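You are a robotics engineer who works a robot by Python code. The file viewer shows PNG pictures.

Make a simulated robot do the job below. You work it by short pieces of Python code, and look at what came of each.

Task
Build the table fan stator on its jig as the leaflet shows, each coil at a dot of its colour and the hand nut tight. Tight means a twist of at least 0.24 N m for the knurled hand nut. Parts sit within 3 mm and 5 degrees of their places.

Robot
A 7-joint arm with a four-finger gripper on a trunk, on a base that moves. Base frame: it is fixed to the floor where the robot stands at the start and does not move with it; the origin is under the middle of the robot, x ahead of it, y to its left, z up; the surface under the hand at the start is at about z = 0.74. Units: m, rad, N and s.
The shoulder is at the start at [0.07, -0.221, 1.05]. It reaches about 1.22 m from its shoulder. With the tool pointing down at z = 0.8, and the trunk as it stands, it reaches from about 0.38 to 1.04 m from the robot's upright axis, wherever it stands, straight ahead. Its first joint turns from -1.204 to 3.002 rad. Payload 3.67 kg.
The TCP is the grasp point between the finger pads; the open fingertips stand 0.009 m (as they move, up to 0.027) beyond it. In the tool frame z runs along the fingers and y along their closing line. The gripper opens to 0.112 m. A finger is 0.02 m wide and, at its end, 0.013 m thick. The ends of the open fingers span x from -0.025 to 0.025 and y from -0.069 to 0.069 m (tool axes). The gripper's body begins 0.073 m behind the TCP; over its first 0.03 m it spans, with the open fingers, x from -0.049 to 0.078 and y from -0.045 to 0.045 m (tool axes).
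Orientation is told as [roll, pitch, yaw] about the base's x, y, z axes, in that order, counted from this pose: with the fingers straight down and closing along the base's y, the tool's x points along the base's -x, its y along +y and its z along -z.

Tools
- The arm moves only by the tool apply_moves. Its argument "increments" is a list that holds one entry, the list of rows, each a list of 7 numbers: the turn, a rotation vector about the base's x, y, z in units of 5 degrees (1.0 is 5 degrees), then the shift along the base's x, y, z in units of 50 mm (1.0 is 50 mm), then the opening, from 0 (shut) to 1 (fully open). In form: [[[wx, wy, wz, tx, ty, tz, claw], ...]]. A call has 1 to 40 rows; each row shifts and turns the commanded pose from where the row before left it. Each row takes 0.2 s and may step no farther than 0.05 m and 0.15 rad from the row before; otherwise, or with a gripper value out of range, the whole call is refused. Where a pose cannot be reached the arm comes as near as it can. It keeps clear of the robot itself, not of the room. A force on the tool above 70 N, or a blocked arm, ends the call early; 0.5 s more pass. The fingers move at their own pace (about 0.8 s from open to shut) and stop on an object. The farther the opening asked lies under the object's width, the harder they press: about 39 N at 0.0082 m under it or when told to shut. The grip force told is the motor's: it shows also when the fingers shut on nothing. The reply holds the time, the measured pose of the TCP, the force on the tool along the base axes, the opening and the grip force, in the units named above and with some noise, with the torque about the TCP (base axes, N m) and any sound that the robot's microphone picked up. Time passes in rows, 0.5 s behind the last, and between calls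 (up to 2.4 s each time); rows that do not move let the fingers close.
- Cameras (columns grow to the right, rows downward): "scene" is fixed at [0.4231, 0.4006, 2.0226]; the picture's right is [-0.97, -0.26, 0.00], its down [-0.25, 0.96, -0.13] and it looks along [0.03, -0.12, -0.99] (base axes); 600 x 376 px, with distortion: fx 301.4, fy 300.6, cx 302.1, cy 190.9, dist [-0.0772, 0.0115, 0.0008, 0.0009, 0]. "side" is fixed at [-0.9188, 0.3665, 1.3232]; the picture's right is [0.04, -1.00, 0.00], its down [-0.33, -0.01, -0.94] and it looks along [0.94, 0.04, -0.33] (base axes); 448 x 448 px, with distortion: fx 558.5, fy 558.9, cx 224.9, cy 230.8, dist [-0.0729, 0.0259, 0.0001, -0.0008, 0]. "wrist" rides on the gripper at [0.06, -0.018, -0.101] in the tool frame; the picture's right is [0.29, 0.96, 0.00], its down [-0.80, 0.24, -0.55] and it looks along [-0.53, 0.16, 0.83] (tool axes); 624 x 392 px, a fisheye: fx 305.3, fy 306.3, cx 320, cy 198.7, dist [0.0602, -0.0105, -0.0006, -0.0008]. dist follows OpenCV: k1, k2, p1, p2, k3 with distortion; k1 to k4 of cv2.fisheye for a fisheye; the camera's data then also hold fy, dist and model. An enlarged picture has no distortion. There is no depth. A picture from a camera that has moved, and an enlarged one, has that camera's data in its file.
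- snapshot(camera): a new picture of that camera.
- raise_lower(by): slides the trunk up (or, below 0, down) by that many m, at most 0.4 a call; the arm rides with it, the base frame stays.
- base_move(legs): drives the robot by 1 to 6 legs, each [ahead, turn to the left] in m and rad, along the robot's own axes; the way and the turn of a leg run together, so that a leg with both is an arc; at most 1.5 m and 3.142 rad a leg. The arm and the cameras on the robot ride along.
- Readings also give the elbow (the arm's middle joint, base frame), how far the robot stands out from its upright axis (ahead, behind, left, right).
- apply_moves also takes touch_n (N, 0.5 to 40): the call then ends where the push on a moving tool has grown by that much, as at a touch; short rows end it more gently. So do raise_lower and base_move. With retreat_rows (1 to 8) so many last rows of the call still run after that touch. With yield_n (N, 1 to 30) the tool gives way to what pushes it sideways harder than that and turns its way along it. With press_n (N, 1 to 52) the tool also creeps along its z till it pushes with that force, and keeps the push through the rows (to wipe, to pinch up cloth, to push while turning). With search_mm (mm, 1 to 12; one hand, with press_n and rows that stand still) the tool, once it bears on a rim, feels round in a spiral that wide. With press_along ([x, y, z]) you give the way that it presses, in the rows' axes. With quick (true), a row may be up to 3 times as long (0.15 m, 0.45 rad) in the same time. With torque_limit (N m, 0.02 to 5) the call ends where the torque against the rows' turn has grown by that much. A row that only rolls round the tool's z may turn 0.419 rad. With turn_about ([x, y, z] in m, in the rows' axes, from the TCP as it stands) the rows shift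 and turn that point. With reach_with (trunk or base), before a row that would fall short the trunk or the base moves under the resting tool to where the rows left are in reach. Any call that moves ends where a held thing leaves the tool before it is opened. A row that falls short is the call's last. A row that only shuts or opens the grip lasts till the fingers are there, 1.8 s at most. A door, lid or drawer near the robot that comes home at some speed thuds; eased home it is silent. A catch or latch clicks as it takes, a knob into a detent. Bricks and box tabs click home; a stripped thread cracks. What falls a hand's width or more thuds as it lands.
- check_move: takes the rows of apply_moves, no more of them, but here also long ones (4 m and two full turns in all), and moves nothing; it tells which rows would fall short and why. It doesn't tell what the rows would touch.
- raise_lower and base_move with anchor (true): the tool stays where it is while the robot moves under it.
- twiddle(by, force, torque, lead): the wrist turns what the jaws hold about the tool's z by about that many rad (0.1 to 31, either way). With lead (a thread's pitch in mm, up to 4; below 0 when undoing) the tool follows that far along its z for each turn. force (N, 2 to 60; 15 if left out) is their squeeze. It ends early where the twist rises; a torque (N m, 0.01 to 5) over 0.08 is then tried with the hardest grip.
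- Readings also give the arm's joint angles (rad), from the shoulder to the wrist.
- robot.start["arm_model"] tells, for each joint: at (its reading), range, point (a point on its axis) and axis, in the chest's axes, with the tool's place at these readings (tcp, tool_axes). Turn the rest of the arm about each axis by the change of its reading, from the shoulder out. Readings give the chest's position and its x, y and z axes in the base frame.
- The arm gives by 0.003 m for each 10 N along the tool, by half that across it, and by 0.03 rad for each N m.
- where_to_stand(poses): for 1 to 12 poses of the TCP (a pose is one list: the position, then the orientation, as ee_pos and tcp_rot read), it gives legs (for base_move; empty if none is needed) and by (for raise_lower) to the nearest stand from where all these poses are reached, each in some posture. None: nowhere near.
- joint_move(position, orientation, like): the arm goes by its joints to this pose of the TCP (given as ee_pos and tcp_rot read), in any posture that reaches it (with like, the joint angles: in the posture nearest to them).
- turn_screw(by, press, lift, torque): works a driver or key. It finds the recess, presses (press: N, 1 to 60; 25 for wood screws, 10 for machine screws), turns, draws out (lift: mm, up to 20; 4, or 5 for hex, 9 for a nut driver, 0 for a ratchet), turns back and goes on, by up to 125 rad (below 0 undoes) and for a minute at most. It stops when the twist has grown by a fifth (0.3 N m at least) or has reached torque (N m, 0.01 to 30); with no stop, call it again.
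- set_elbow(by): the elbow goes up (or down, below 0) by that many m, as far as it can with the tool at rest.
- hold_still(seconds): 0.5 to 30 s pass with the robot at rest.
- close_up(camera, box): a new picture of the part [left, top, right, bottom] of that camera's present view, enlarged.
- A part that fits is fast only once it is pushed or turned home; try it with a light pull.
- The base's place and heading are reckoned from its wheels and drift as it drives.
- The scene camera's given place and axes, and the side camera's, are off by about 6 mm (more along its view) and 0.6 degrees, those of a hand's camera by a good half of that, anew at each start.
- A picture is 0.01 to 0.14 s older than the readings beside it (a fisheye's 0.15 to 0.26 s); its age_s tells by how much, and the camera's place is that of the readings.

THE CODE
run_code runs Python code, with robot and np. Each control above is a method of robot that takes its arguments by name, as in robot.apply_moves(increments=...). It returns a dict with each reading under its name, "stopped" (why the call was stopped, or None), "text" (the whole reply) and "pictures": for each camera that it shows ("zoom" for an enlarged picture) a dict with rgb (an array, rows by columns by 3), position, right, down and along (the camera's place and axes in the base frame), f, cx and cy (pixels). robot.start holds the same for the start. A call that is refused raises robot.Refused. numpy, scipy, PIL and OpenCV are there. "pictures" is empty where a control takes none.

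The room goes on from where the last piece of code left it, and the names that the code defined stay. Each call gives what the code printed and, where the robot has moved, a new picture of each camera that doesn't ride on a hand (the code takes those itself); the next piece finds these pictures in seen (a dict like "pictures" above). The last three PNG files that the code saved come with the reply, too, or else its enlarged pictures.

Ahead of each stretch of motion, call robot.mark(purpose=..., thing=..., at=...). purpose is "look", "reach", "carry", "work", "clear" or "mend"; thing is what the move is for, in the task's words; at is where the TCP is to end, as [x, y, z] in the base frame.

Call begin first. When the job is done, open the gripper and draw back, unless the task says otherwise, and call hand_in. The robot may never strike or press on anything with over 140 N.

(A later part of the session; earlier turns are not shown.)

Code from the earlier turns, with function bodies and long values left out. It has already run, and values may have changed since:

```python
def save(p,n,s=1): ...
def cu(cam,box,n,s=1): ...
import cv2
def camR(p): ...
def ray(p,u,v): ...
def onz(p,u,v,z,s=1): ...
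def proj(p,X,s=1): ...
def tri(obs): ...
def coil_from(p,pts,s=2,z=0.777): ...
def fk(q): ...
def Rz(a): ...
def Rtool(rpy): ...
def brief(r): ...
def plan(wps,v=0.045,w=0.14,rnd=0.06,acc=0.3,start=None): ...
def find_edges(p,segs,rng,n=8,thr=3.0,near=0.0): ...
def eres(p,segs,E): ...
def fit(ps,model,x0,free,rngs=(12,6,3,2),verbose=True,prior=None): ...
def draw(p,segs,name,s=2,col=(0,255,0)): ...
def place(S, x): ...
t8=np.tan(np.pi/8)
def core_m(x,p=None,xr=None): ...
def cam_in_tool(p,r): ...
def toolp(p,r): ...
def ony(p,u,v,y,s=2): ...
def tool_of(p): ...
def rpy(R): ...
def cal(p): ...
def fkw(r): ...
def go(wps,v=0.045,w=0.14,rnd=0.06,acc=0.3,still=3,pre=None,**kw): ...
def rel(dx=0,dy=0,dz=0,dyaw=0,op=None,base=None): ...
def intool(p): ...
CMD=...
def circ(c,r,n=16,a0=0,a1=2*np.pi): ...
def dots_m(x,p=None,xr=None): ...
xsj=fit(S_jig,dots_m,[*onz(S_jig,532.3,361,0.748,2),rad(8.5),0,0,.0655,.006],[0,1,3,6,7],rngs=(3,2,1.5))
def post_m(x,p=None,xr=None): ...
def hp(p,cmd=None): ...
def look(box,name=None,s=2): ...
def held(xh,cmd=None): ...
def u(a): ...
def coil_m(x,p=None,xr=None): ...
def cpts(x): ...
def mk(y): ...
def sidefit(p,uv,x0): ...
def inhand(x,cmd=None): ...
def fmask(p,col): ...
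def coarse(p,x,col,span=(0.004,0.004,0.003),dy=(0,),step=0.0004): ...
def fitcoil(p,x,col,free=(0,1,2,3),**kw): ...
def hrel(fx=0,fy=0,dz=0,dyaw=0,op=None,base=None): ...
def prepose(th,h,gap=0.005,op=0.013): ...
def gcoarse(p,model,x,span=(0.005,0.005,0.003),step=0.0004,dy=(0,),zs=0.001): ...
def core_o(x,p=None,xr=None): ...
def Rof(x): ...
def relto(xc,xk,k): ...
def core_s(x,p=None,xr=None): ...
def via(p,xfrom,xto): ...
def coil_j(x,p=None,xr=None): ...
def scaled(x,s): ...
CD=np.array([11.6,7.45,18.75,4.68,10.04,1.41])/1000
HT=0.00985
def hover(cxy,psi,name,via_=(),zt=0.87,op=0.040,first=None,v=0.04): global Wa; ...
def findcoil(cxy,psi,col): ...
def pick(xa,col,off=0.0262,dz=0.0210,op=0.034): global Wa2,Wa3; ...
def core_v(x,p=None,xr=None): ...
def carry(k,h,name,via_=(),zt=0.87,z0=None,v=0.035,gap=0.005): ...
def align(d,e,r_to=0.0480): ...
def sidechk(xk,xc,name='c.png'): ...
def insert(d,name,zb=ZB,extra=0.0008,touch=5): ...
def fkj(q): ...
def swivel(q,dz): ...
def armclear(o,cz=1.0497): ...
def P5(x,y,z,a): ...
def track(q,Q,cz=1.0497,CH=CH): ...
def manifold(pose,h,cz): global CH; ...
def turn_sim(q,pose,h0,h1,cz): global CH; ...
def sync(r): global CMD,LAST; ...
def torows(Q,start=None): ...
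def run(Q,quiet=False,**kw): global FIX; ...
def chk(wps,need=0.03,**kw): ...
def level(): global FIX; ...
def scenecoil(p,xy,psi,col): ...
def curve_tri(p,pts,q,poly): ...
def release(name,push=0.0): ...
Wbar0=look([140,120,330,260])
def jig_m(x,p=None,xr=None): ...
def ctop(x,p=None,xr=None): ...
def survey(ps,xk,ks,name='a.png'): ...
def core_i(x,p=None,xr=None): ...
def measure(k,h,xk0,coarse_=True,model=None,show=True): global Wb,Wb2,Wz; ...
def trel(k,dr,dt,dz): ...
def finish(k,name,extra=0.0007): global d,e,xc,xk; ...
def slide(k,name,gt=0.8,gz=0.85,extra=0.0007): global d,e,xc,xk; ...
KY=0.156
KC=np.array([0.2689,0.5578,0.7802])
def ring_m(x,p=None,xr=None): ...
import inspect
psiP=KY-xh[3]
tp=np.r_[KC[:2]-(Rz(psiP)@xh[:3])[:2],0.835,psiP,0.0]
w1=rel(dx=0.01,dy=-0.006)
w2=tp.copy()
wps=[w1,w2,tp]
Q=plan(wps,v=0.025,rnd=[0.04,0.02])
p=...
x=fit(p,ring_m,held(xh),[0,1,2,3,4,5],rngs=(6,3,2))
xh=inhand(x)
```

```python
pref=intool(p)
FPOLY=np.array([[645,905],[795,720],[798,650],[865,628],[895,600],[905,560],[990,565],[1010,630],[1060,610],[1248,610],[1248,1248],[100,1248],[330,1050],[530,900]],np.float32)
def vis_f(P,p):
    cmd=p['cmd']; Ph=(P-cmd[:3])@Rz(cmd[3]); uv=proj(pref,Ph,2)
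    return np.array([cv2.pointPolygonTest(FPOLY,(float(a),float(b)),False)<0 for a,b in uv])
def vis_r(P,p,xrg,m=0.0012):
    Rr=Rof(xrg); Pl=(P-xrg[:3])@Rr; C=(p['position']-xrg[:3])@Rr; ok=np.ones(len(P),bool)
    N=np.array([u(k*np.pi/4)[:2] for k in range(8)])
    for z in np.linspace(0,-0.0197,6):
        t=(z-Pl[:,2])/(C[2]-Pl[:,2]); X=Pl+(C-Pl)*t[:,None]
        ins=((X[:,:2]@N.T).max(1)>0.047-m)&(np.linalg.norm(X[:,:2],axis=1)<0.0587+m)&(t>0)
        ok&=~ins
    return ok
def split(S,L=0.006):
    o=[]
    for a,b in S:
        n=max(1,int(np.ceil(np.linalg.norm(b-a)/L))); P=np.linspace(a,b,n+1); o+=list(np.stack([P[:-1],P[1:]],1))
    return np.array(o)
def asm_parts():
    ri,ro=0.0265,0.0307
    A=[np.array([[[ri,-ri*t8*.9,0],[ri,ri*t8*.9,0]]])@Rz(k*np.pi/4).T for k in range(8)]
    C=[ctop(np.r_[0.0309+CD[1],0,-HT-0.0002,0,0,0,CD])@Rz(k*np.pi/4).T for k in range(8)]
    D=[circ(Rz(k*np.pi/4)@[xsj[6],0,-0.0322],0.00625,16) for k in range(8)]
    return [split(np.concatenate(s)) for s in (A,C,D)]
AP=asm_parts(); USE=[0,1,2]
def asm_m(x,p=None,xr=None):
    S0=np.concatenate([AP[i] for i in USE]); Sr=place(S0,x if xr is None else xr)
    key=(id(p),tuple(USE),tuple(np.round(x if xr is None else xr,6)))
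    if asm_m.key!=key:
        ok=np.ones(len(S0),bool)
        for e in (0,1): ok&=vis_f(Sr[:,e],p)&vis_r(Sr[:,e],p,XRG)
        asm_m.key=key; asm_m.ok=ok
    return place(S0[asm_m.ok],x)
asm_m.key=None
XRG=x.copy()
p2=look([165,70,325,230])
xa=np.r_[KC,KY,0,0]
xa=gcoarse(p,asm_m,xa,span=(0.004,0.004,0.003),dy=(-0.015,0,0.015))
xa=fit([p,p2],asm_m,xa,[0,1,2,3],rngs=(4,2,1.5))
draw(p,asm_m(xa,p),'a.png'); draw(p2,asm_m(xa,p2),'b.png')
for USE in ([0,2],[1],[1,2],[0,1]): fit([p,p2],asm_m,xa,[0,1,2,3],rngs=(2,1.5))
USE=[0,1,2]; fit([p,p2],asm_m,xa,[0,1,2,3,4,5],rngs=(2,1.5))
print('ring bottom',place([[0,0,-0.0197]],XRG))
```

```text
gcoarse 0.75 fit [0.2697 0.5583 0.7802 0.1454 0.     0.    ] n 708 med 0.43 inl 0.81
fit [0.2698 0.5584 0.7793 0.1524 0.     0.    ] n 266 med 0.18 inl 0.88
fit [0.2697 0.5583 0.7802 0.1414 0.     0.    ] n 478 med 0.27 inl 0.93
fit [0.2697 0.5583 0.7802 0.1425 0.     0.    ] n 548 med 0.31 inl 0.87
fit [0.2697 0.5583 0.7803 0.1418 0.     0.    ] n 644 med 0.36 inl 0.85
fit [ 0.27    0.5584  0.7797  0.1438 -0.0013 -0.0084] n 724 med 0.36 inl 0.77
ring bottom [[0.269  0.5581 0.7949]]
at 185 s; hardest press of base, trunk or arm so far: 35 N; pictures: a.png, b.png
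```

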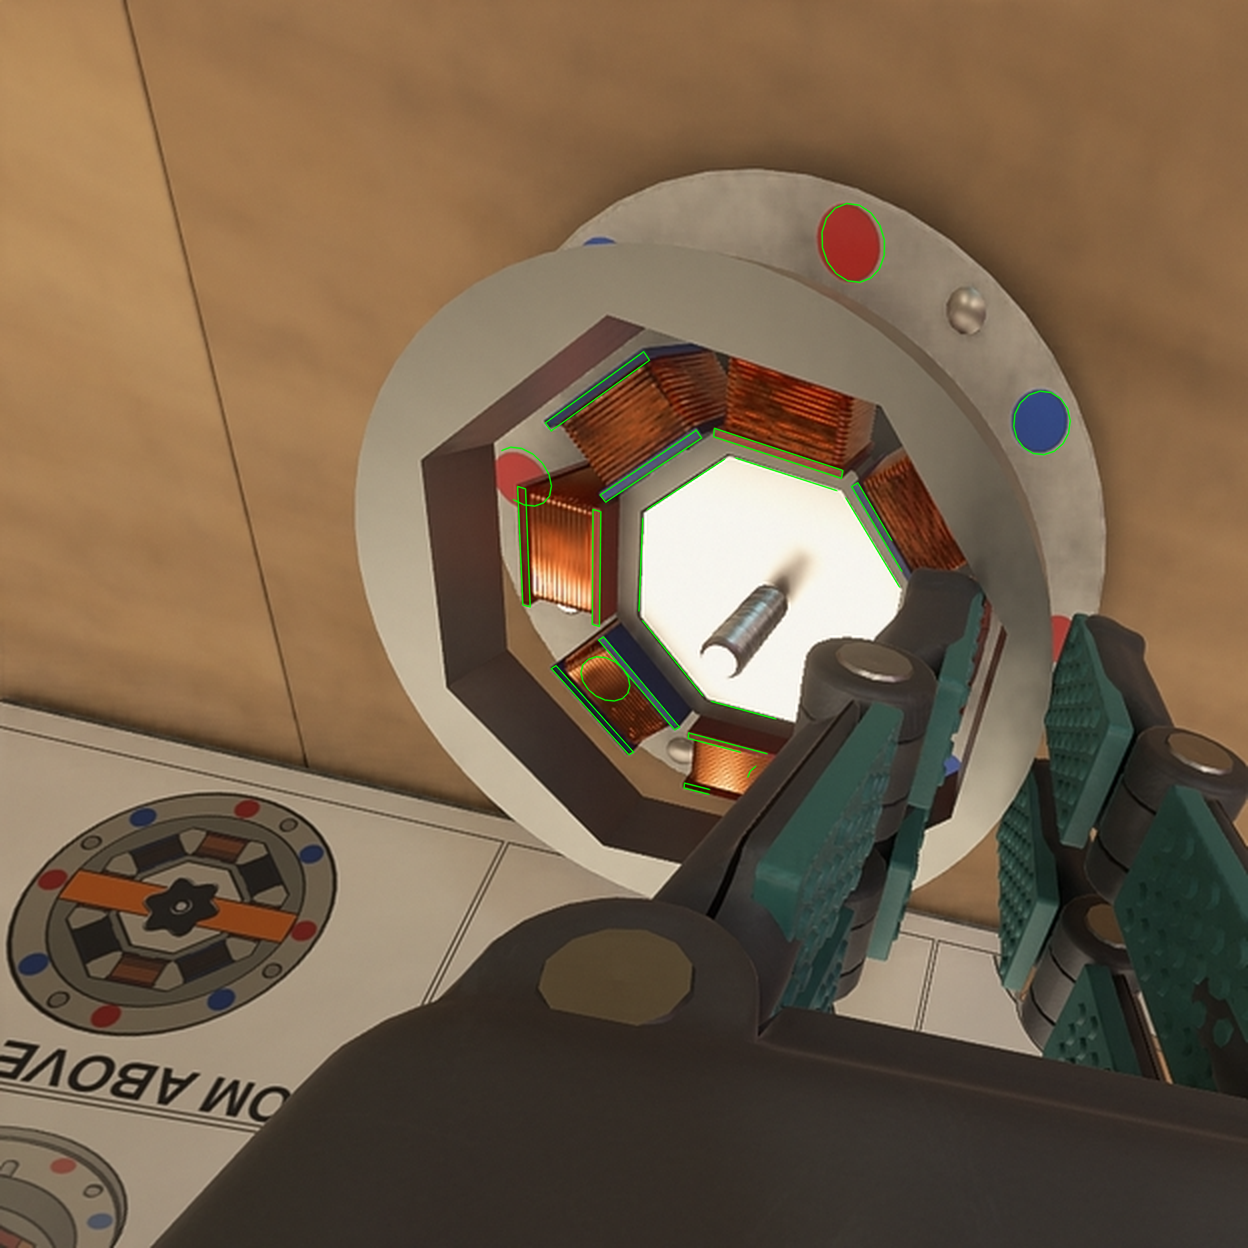

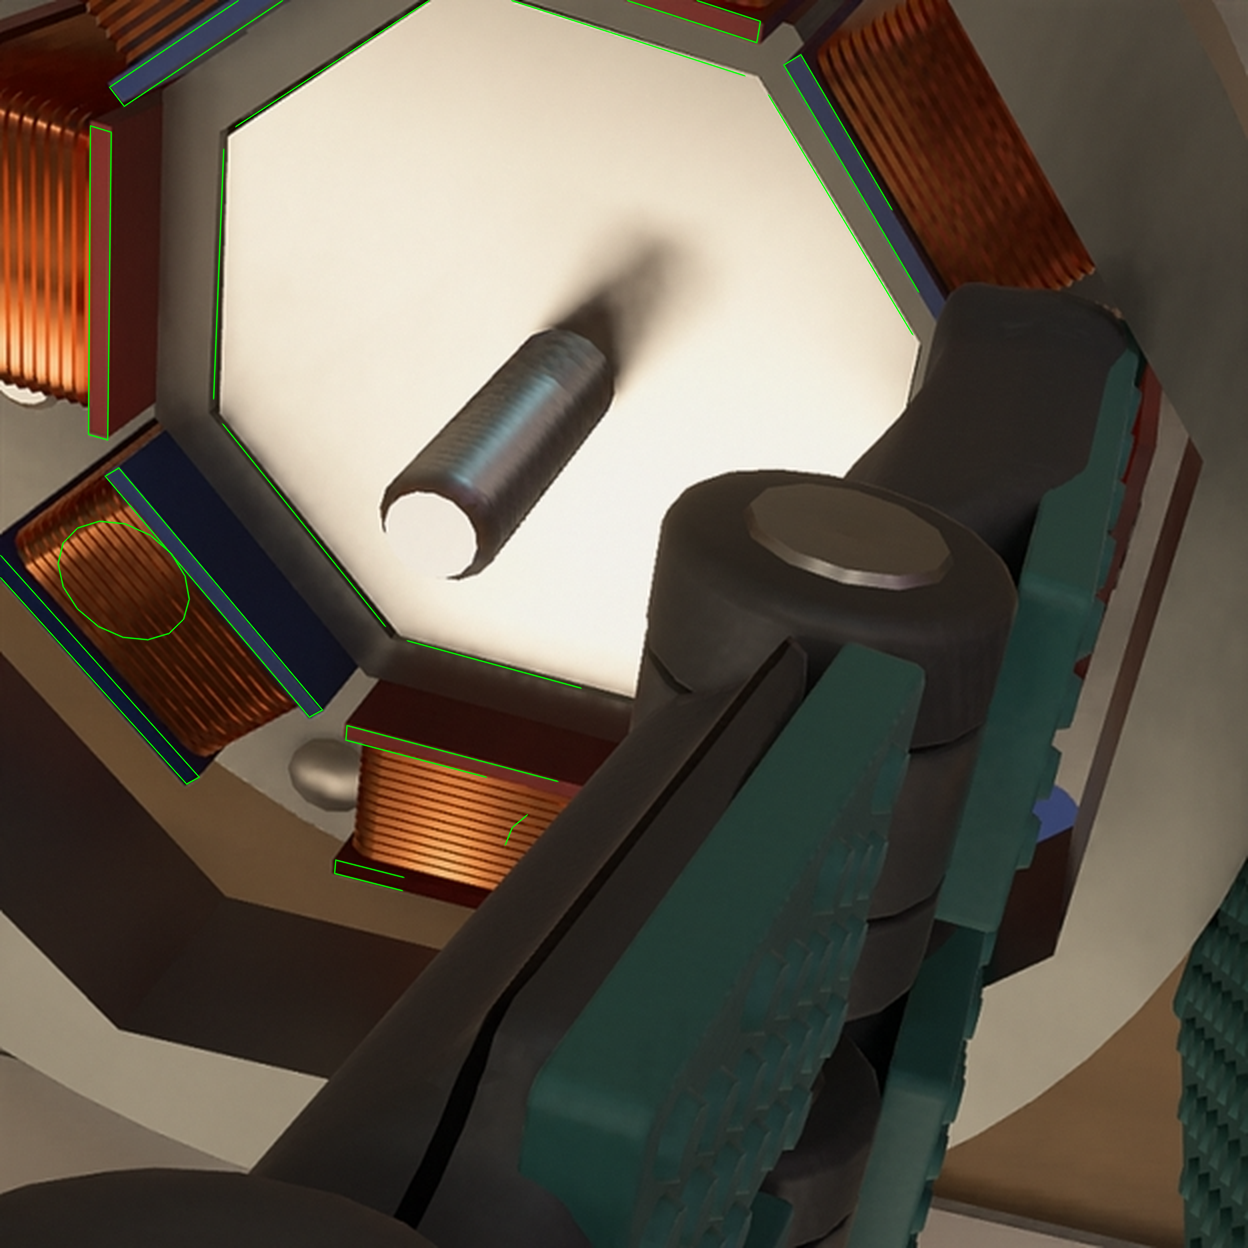

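```python
def ring_corr(xg,xa,gy=0.8,gt=0.8,gp=1.0):
    b=place([[0,0,-0.0197]],xg)[0]; d=b-CMD[:3]
    om=np.array([-gt*xg[4],-gt*xg[5],gy*(xa[3]-xg[3])]); s=np.r_[gp*(xa[:2]-b[:2]),0]-np.cross(om,d)
    return om,s,b
def ring_meas(xa):
    global XRG,xh,USE
    p=look([60,0,400,300]); p2=look([150,60,310,220])
    XRG=fit(p,ring_m,held(xh),[0,1,2,3,4,5],rngs=(8,4,2,2)); xh=inhand(XRG)
    USE=[1]; xa=gcoarse(p,asm_m,xa,span=(0.003,0.003,0.003),dy=(-0.01,0,0.01))
    xa=fit([p,p2],asm_m,xa,[0,1,2,3],rngs=(4,2,1.5))
    draw(p,np.concatenate([asm_m(xa,p),ring_m(XRG)]),'a.png')
    b=place([[0,0,-0.0197]],XRG)[0]; print('ring bottom - core top (mm)',(b-xa[:3])*1000,'yaw',XRG[3]-xa[3],'in hand',xh)
    return xa
xa[3]=0.1414
om,s,b=ring_corr(XRG,xa); print(om,s)
FIX=om[:2].copy()
q1=rel(s[0],s[1],s[2]-0.003,om[2]); q2=rel(dz=-0.0095,base=q1)
r=go([q1,q2],v=0.003,rnd=0.001,acc=0.5,still=2,touch_n=4)
xa=ring_meas(xa)
cu('side',[126,238,200,312],'b.png',2)
```

```text
[-0.0102 -0.0033 -0.0112] [ 0.0009  0.0011 -0.0004]
{'t': 187.2, 'stopped': None, 'ee_pos': [0.2278, 0.5885, 0.8218], 'tcp_rot': [-0.009, -0.003, 0.918], 'wrist_force': [0.4, -0.9, -5.0], 'ft_torque': [0.16, 0.23, -0.02], 'grip_width': 0.0159, 'grasp_force': 38.8, 'joint angles': [1.669, -0.01, 1.087, 1.695, 1.614, 1.089, -1.578], 'elbow': [0.5381, 0.3025, 1.2676]}
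  extra: {'mean force': [-0.26, 0.04, -5.25], "joints allow a turn about the tool's z of": [4.712, -1.396], 'hardest press of base, trunk or arm so far': '35 N', 'stops so far': 1}
fit [0.2696 0.5583 0.8018 0.1446 0.0058 0.0052 0.047  0.0587] n 289 med 0.10 inl 0.92
gcoarse 0.78 fit [0.2698 0.5579 0.7794 0.1495 0.     0.    ] n 548 med 0.22 inl 0.89
ring bottom - core top (mm) [-0.2609  0.5594  2.7194] yaw -0.004912157540328865 in hand [ 0.     -0.0501 -0.0203 -0.7791  0.0076 -0.0015  0.047   0.0587]
at 187 s; hardest press of base, trunk or arm so far: 35 N; pictures: scene, side, a.png, b.png
```

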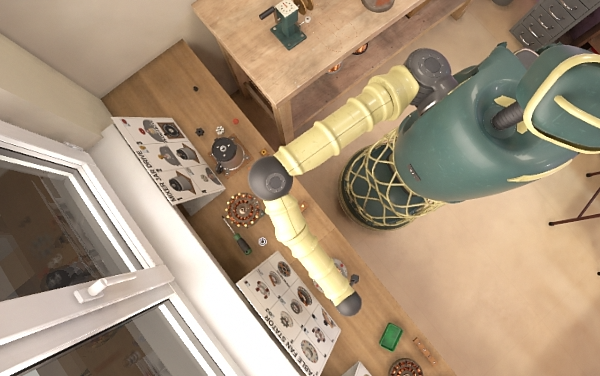

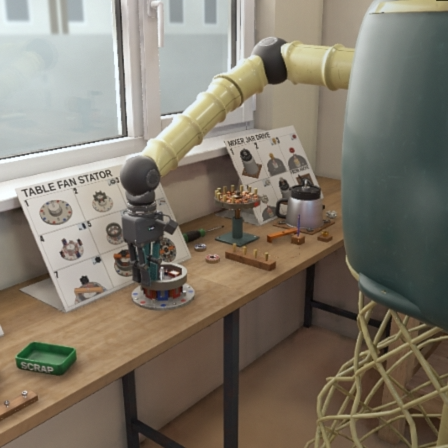

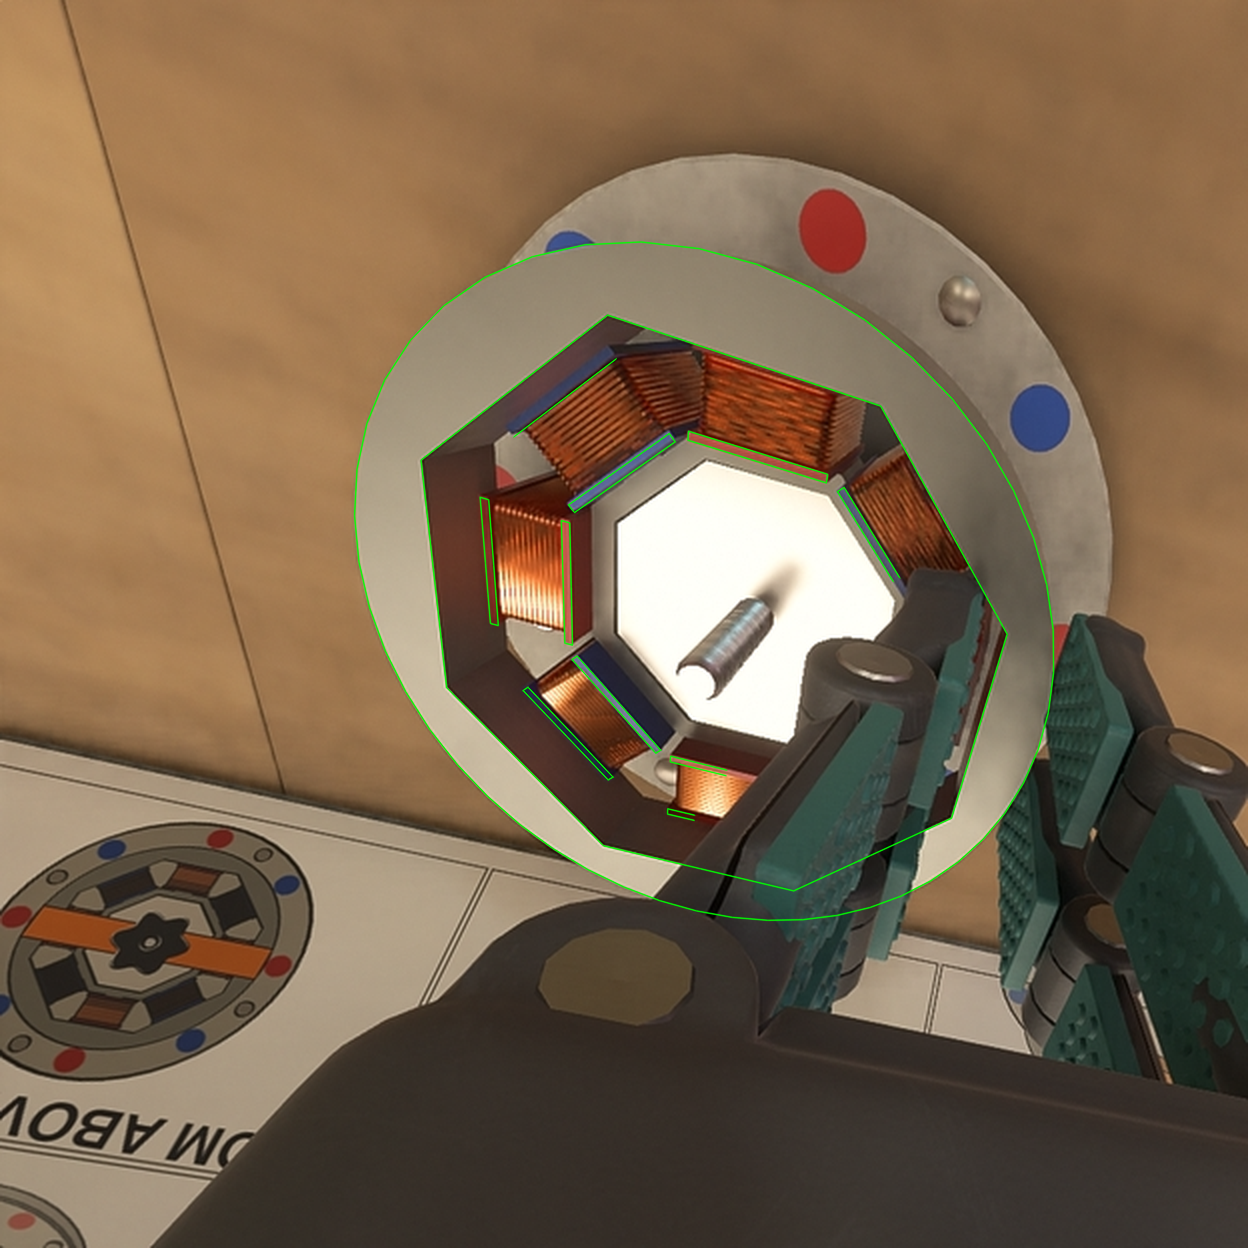

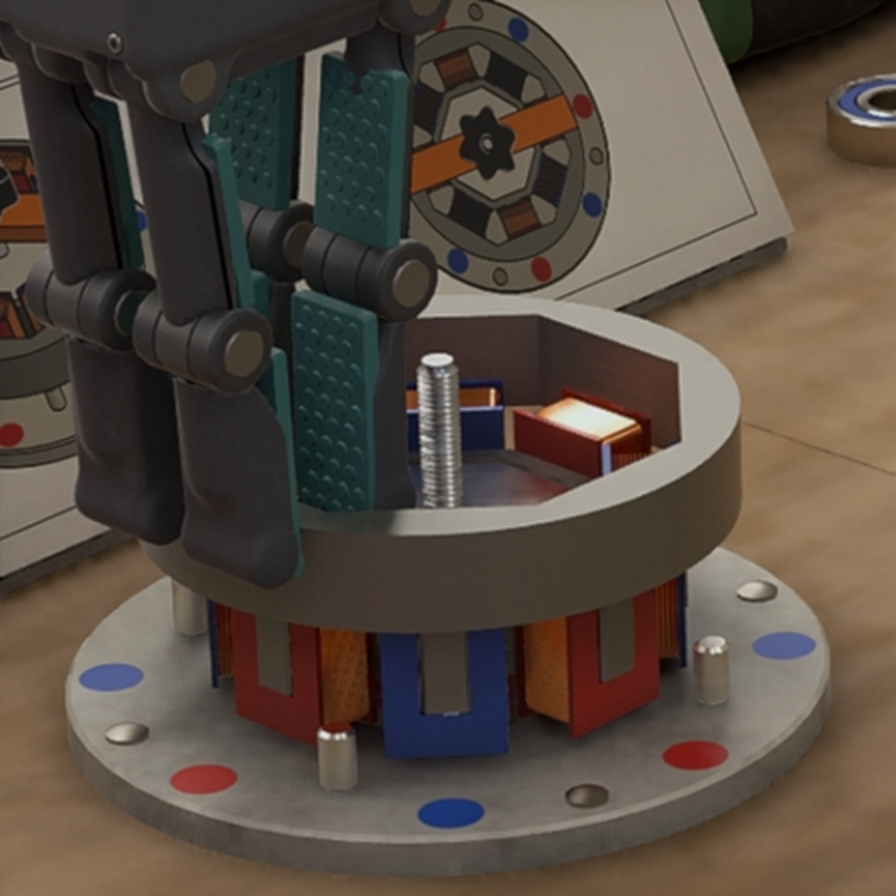

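```python
q1=rel(0.0002,-0.0005,-0.001); q2=rel(dz=-0.0059,base=q1)
r=go([q1,q2],v=0.002,rnd=0.0005,acc=0.5,still=2,touch_n=4)
xa=ring_meas(xa)
cu('side',[126,238,200,312],'b.png',2)
```

```text
{'t': 189.2, 'stopped': "stopped in row 7: the force on the tool changed by as much as was asked; the commanded pose now lies on the row's line, as far along as the tool got", 'ee_pos': [0.2287, 0.5874, 0.8154], 'tcp_rot': [-0.009, 0.004, 0.919], 'wrist_force': [-0.8, 0.0, -5.0], 'ft_torque': [0.17, 0.26, -0.03], 'grip_width': 0.0159, 'grasp_force': 38.5, 'joint angles': [1.66, -0.009, 1.082, 1.691, 1.611, 1.084, -1.581], 'elbow': [0.539, 0.3017, 1.2635]}
  extra: {"joints allow a turn about the tool's z of": [4.538, -1.396], 'hardest press of base, trunk or arm so far': '35 N', 'stops so far': 1, 'stopped in row 7': "the force on the tool changed by as much as was asked; the commanded pose now lies on the row's line, as far along as the tool got"}
fit [0.2685 0.557  0.7949 0.1401 0.0069 0.01   0.047  0.0587] n 296 med 0.09 inl 0.93
gcoarse 0.81 fit [0.2681 0.5575 0.7794 0.1432 0.     0.    ] n 579 med 0.26 inl 0.86
ring bottom - core top (mm) [ 0.2416 -0.371  -4.1906] yaw -0.0031305973782040086 in hand [-0.     -0.0501 -0.0205 -0.7789  0.0121  0.0006  0.047   0.0587]
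at 189 s; hardest press of base, trunk or arm so far: 35 N; pictures: scene, side, a.png, b.png
```

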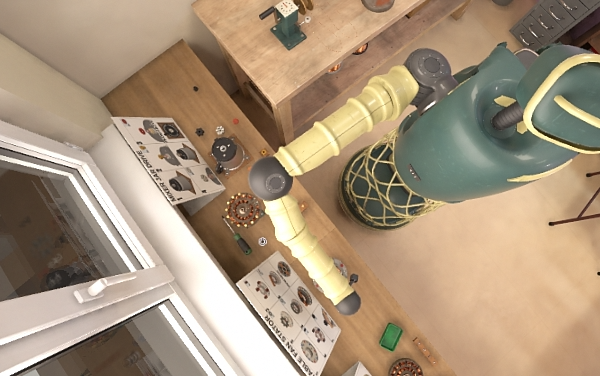

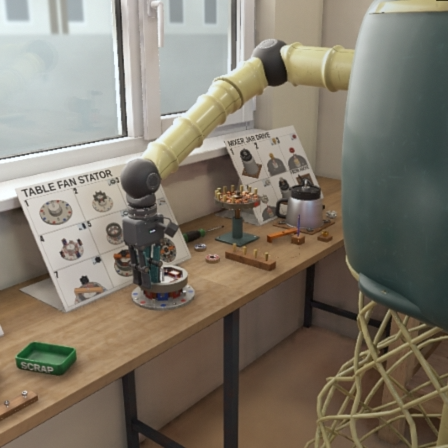

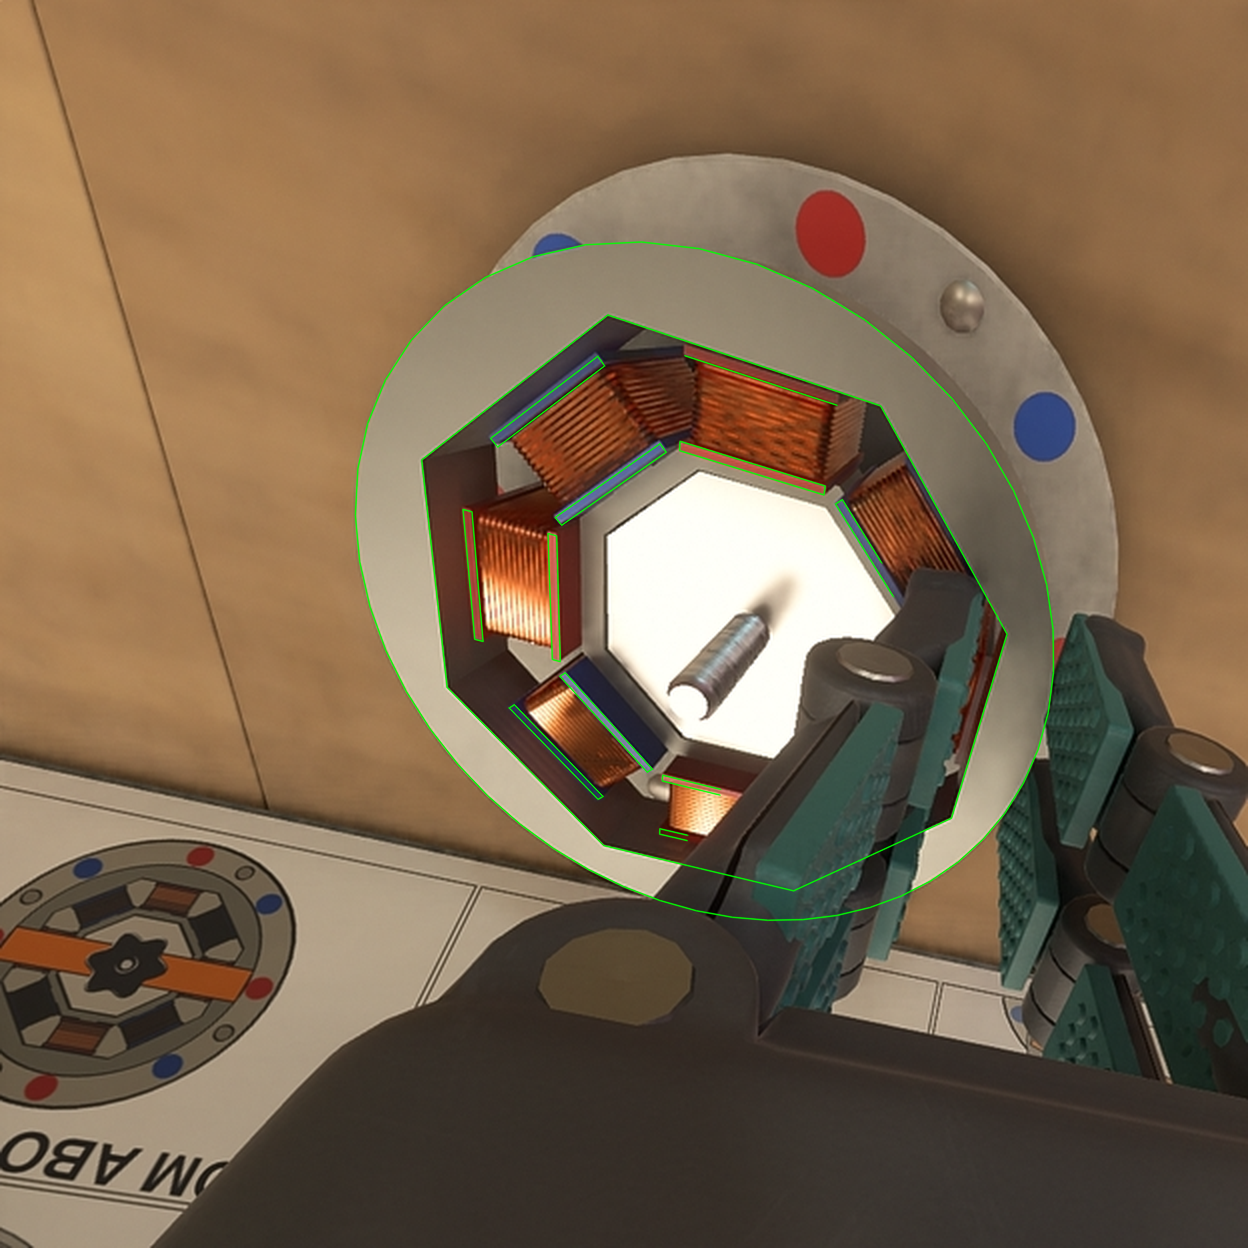

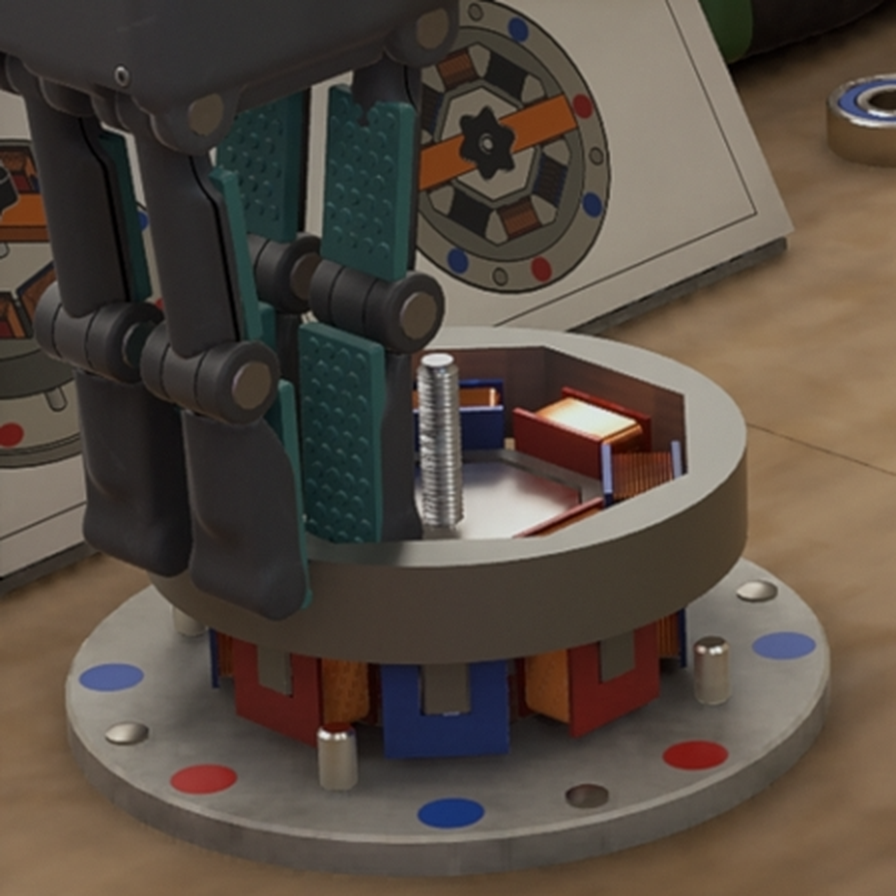

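```python
print(CMD)
robot.mark(purpose='clear',thing='stator ring',at=[float(v) for v in CMD[:3]+[0,0,0.05]])
r=run(np.array([rel(op=0.030),rel(op=0.030)]))
print(r['text'])
p=look([60,0,400,300],'a.png')
cu('side',[126,238,200,312],'b.png',2)
```

```text
[0.2287 0.5874 0.8154 0.919  0.    ]
{'t': 190.0, 'stopped': None, 'ee_pos': [0.2289, 0.5876, 0.8157], 'tcp_rot': [-0.009, 0.002, 0.919], 'wrist_force': [0.9, 0.4, 1.8], 'ft_torque': [0.01, -0.06, 0.03], 'grip_width': 0.0293, 'grasp_force': 0.0, 'joint angles': [1.662, -0.01, 1.082, 1.689, 1.611, 1.084, -1.581], 'elbow': [0.5373, 0.3017, 1.2643]}
  extra: {'mean force': [-0.43, 0.09, -0.24], "joints allow a turn about the tool's z of": [4.538, -1.396], 'hardest press of base, trunk or arm so far': '35 N', 'stops so far': 1}
t: 190.0
ee_pos: [0.2289, 0.5876, 0.8157]
tcp_rot: [-0.009, 0.002, 0.919]
wrist_force: [0.9, 0.4, 1.8]
mean force: [-0.43, 0.09, -0.24]
ft_torque: [0.01, -0.06, 0.03]
grip_width: 0.0293
grasp_force: 0.0
joint angles: [1.662, -0.01, 1.082, 1.689, 1.611, 1.084, -1.581]
elbow: [0.5373, 0.3017, 1.2643]
joints allow a turn about the tool's z of: [4.538, -1.396]
trunk travel left (down, up): [-0.683, 0.157]
robot x, y, heading: [0.0037, 0.0005, 0.81]
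stands out: [0.672, 0.28, 0.3, 0.3]
chest position: [-0.0007, -0.0008, 1.2344]
chest axes: [[0.6882, 0.7255, -0.0001], [-0.7255, 0.6882, 0.0002], [0.0002, -0.0001, 1.0]]
hardest press of base, trunk or arm so far: 35 N
stops so far: 1
at 190 s; hardest press of base, trunk or arm so far: 35 N; pictures: scene, side, a.png, b.png
```

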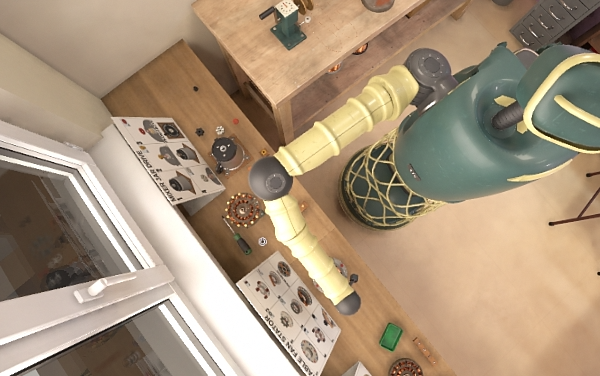

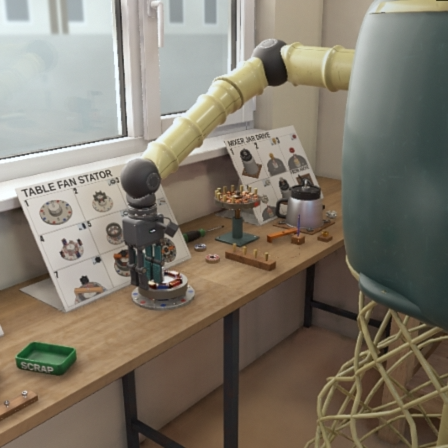

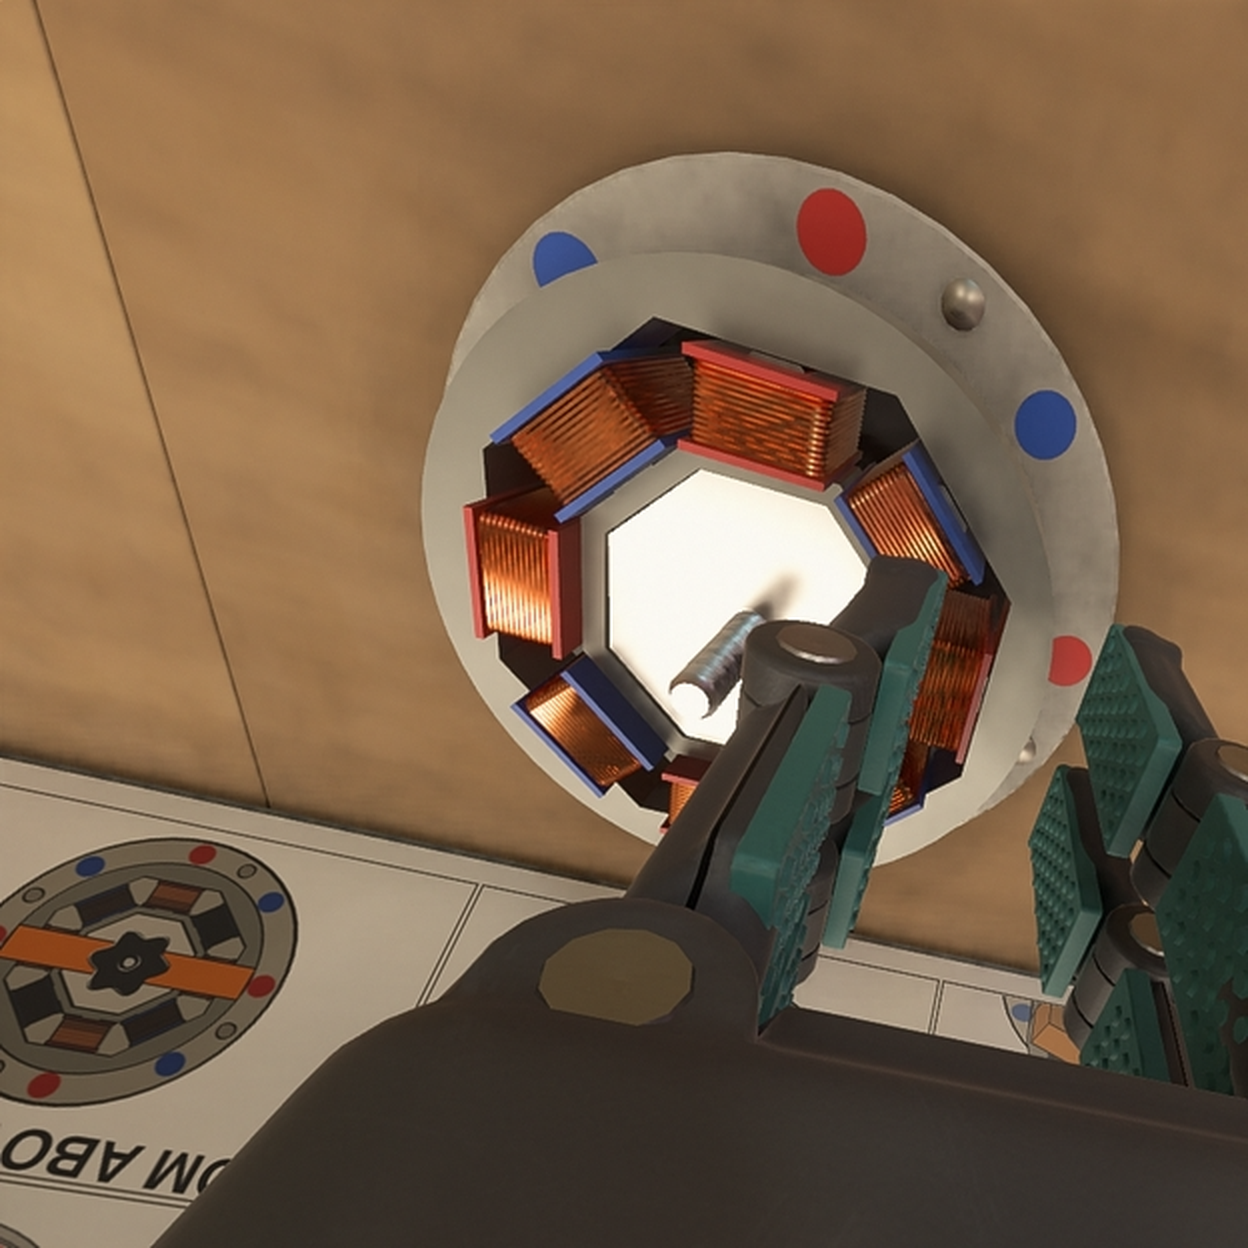

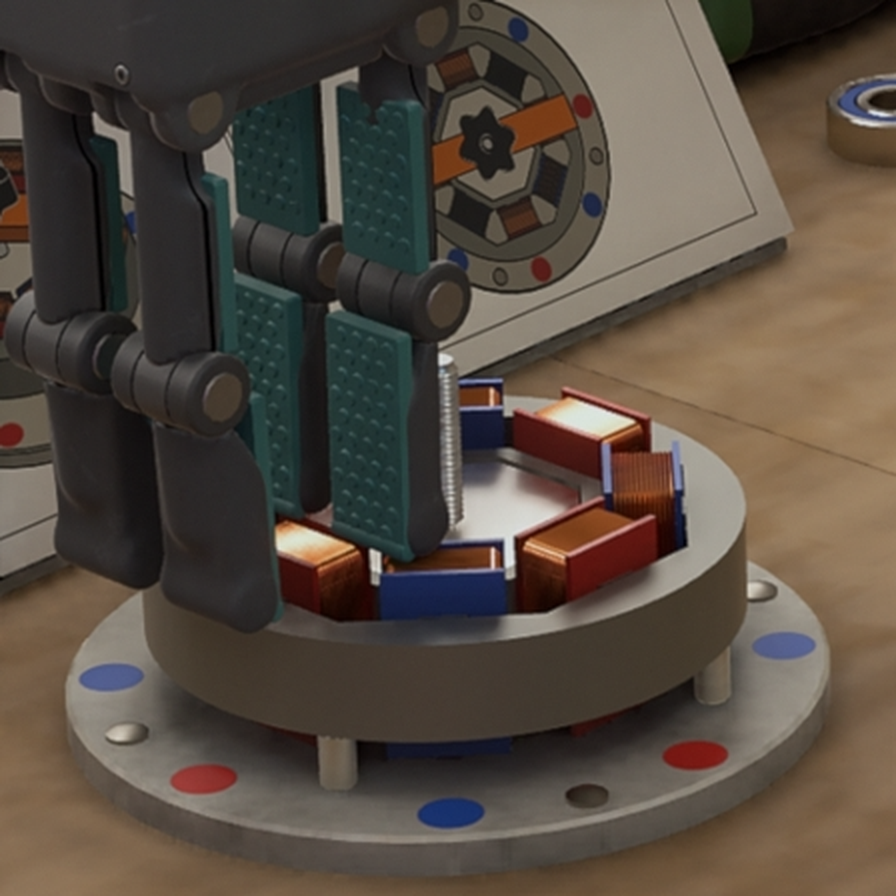

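```python
xg=np.r_[xa[:4],0,0,0.047,0.0587]
xg=fit(p,ring_m,xg,[0,1,2,3,4,5],rngs=(6,3,2)); XRG=xg.copy()
xa=fit([p],asm_m,xa,[0,1,2,3],rngs=(4,2,1.5)); print((xg[:3]-xa[:3])*1000, xg[3]-xa[3])
USE=[2]; xj=fit([p],asm_m,xa,[0,1,2,3],rngs=(4,2,1.5))
Sb=cu('scene',[205,135,305,235],'a.png',3)
Sd=cu('side',[255,180,335,260],'b.png',2)
save(Wbar0,'c.png',2); print(Wbar0['position'])
```

```text
fit [ 0.268   0.5574  0.779   0.1495  0.0028 -0.0004  0.047   0.0587] n 276 med 0.10 inl 0.89
fit [0.2681 0.5571 0.7791 0.1489 0.     0.    ] n 254 med 0.25 inl 0.99
[-0.121   0.3069 -0.0761] 0.0005817581462312094
fit [0.268  0.5575 0.7796 0.1569 0.     0.    ] n 36 med 0.04 inl 1.00
[0.7794 0.3339 0.9324]
at 190 s; hardest press of base, trunk or arm so far: 35 N; pictures: a.png, b.png, c.png
```

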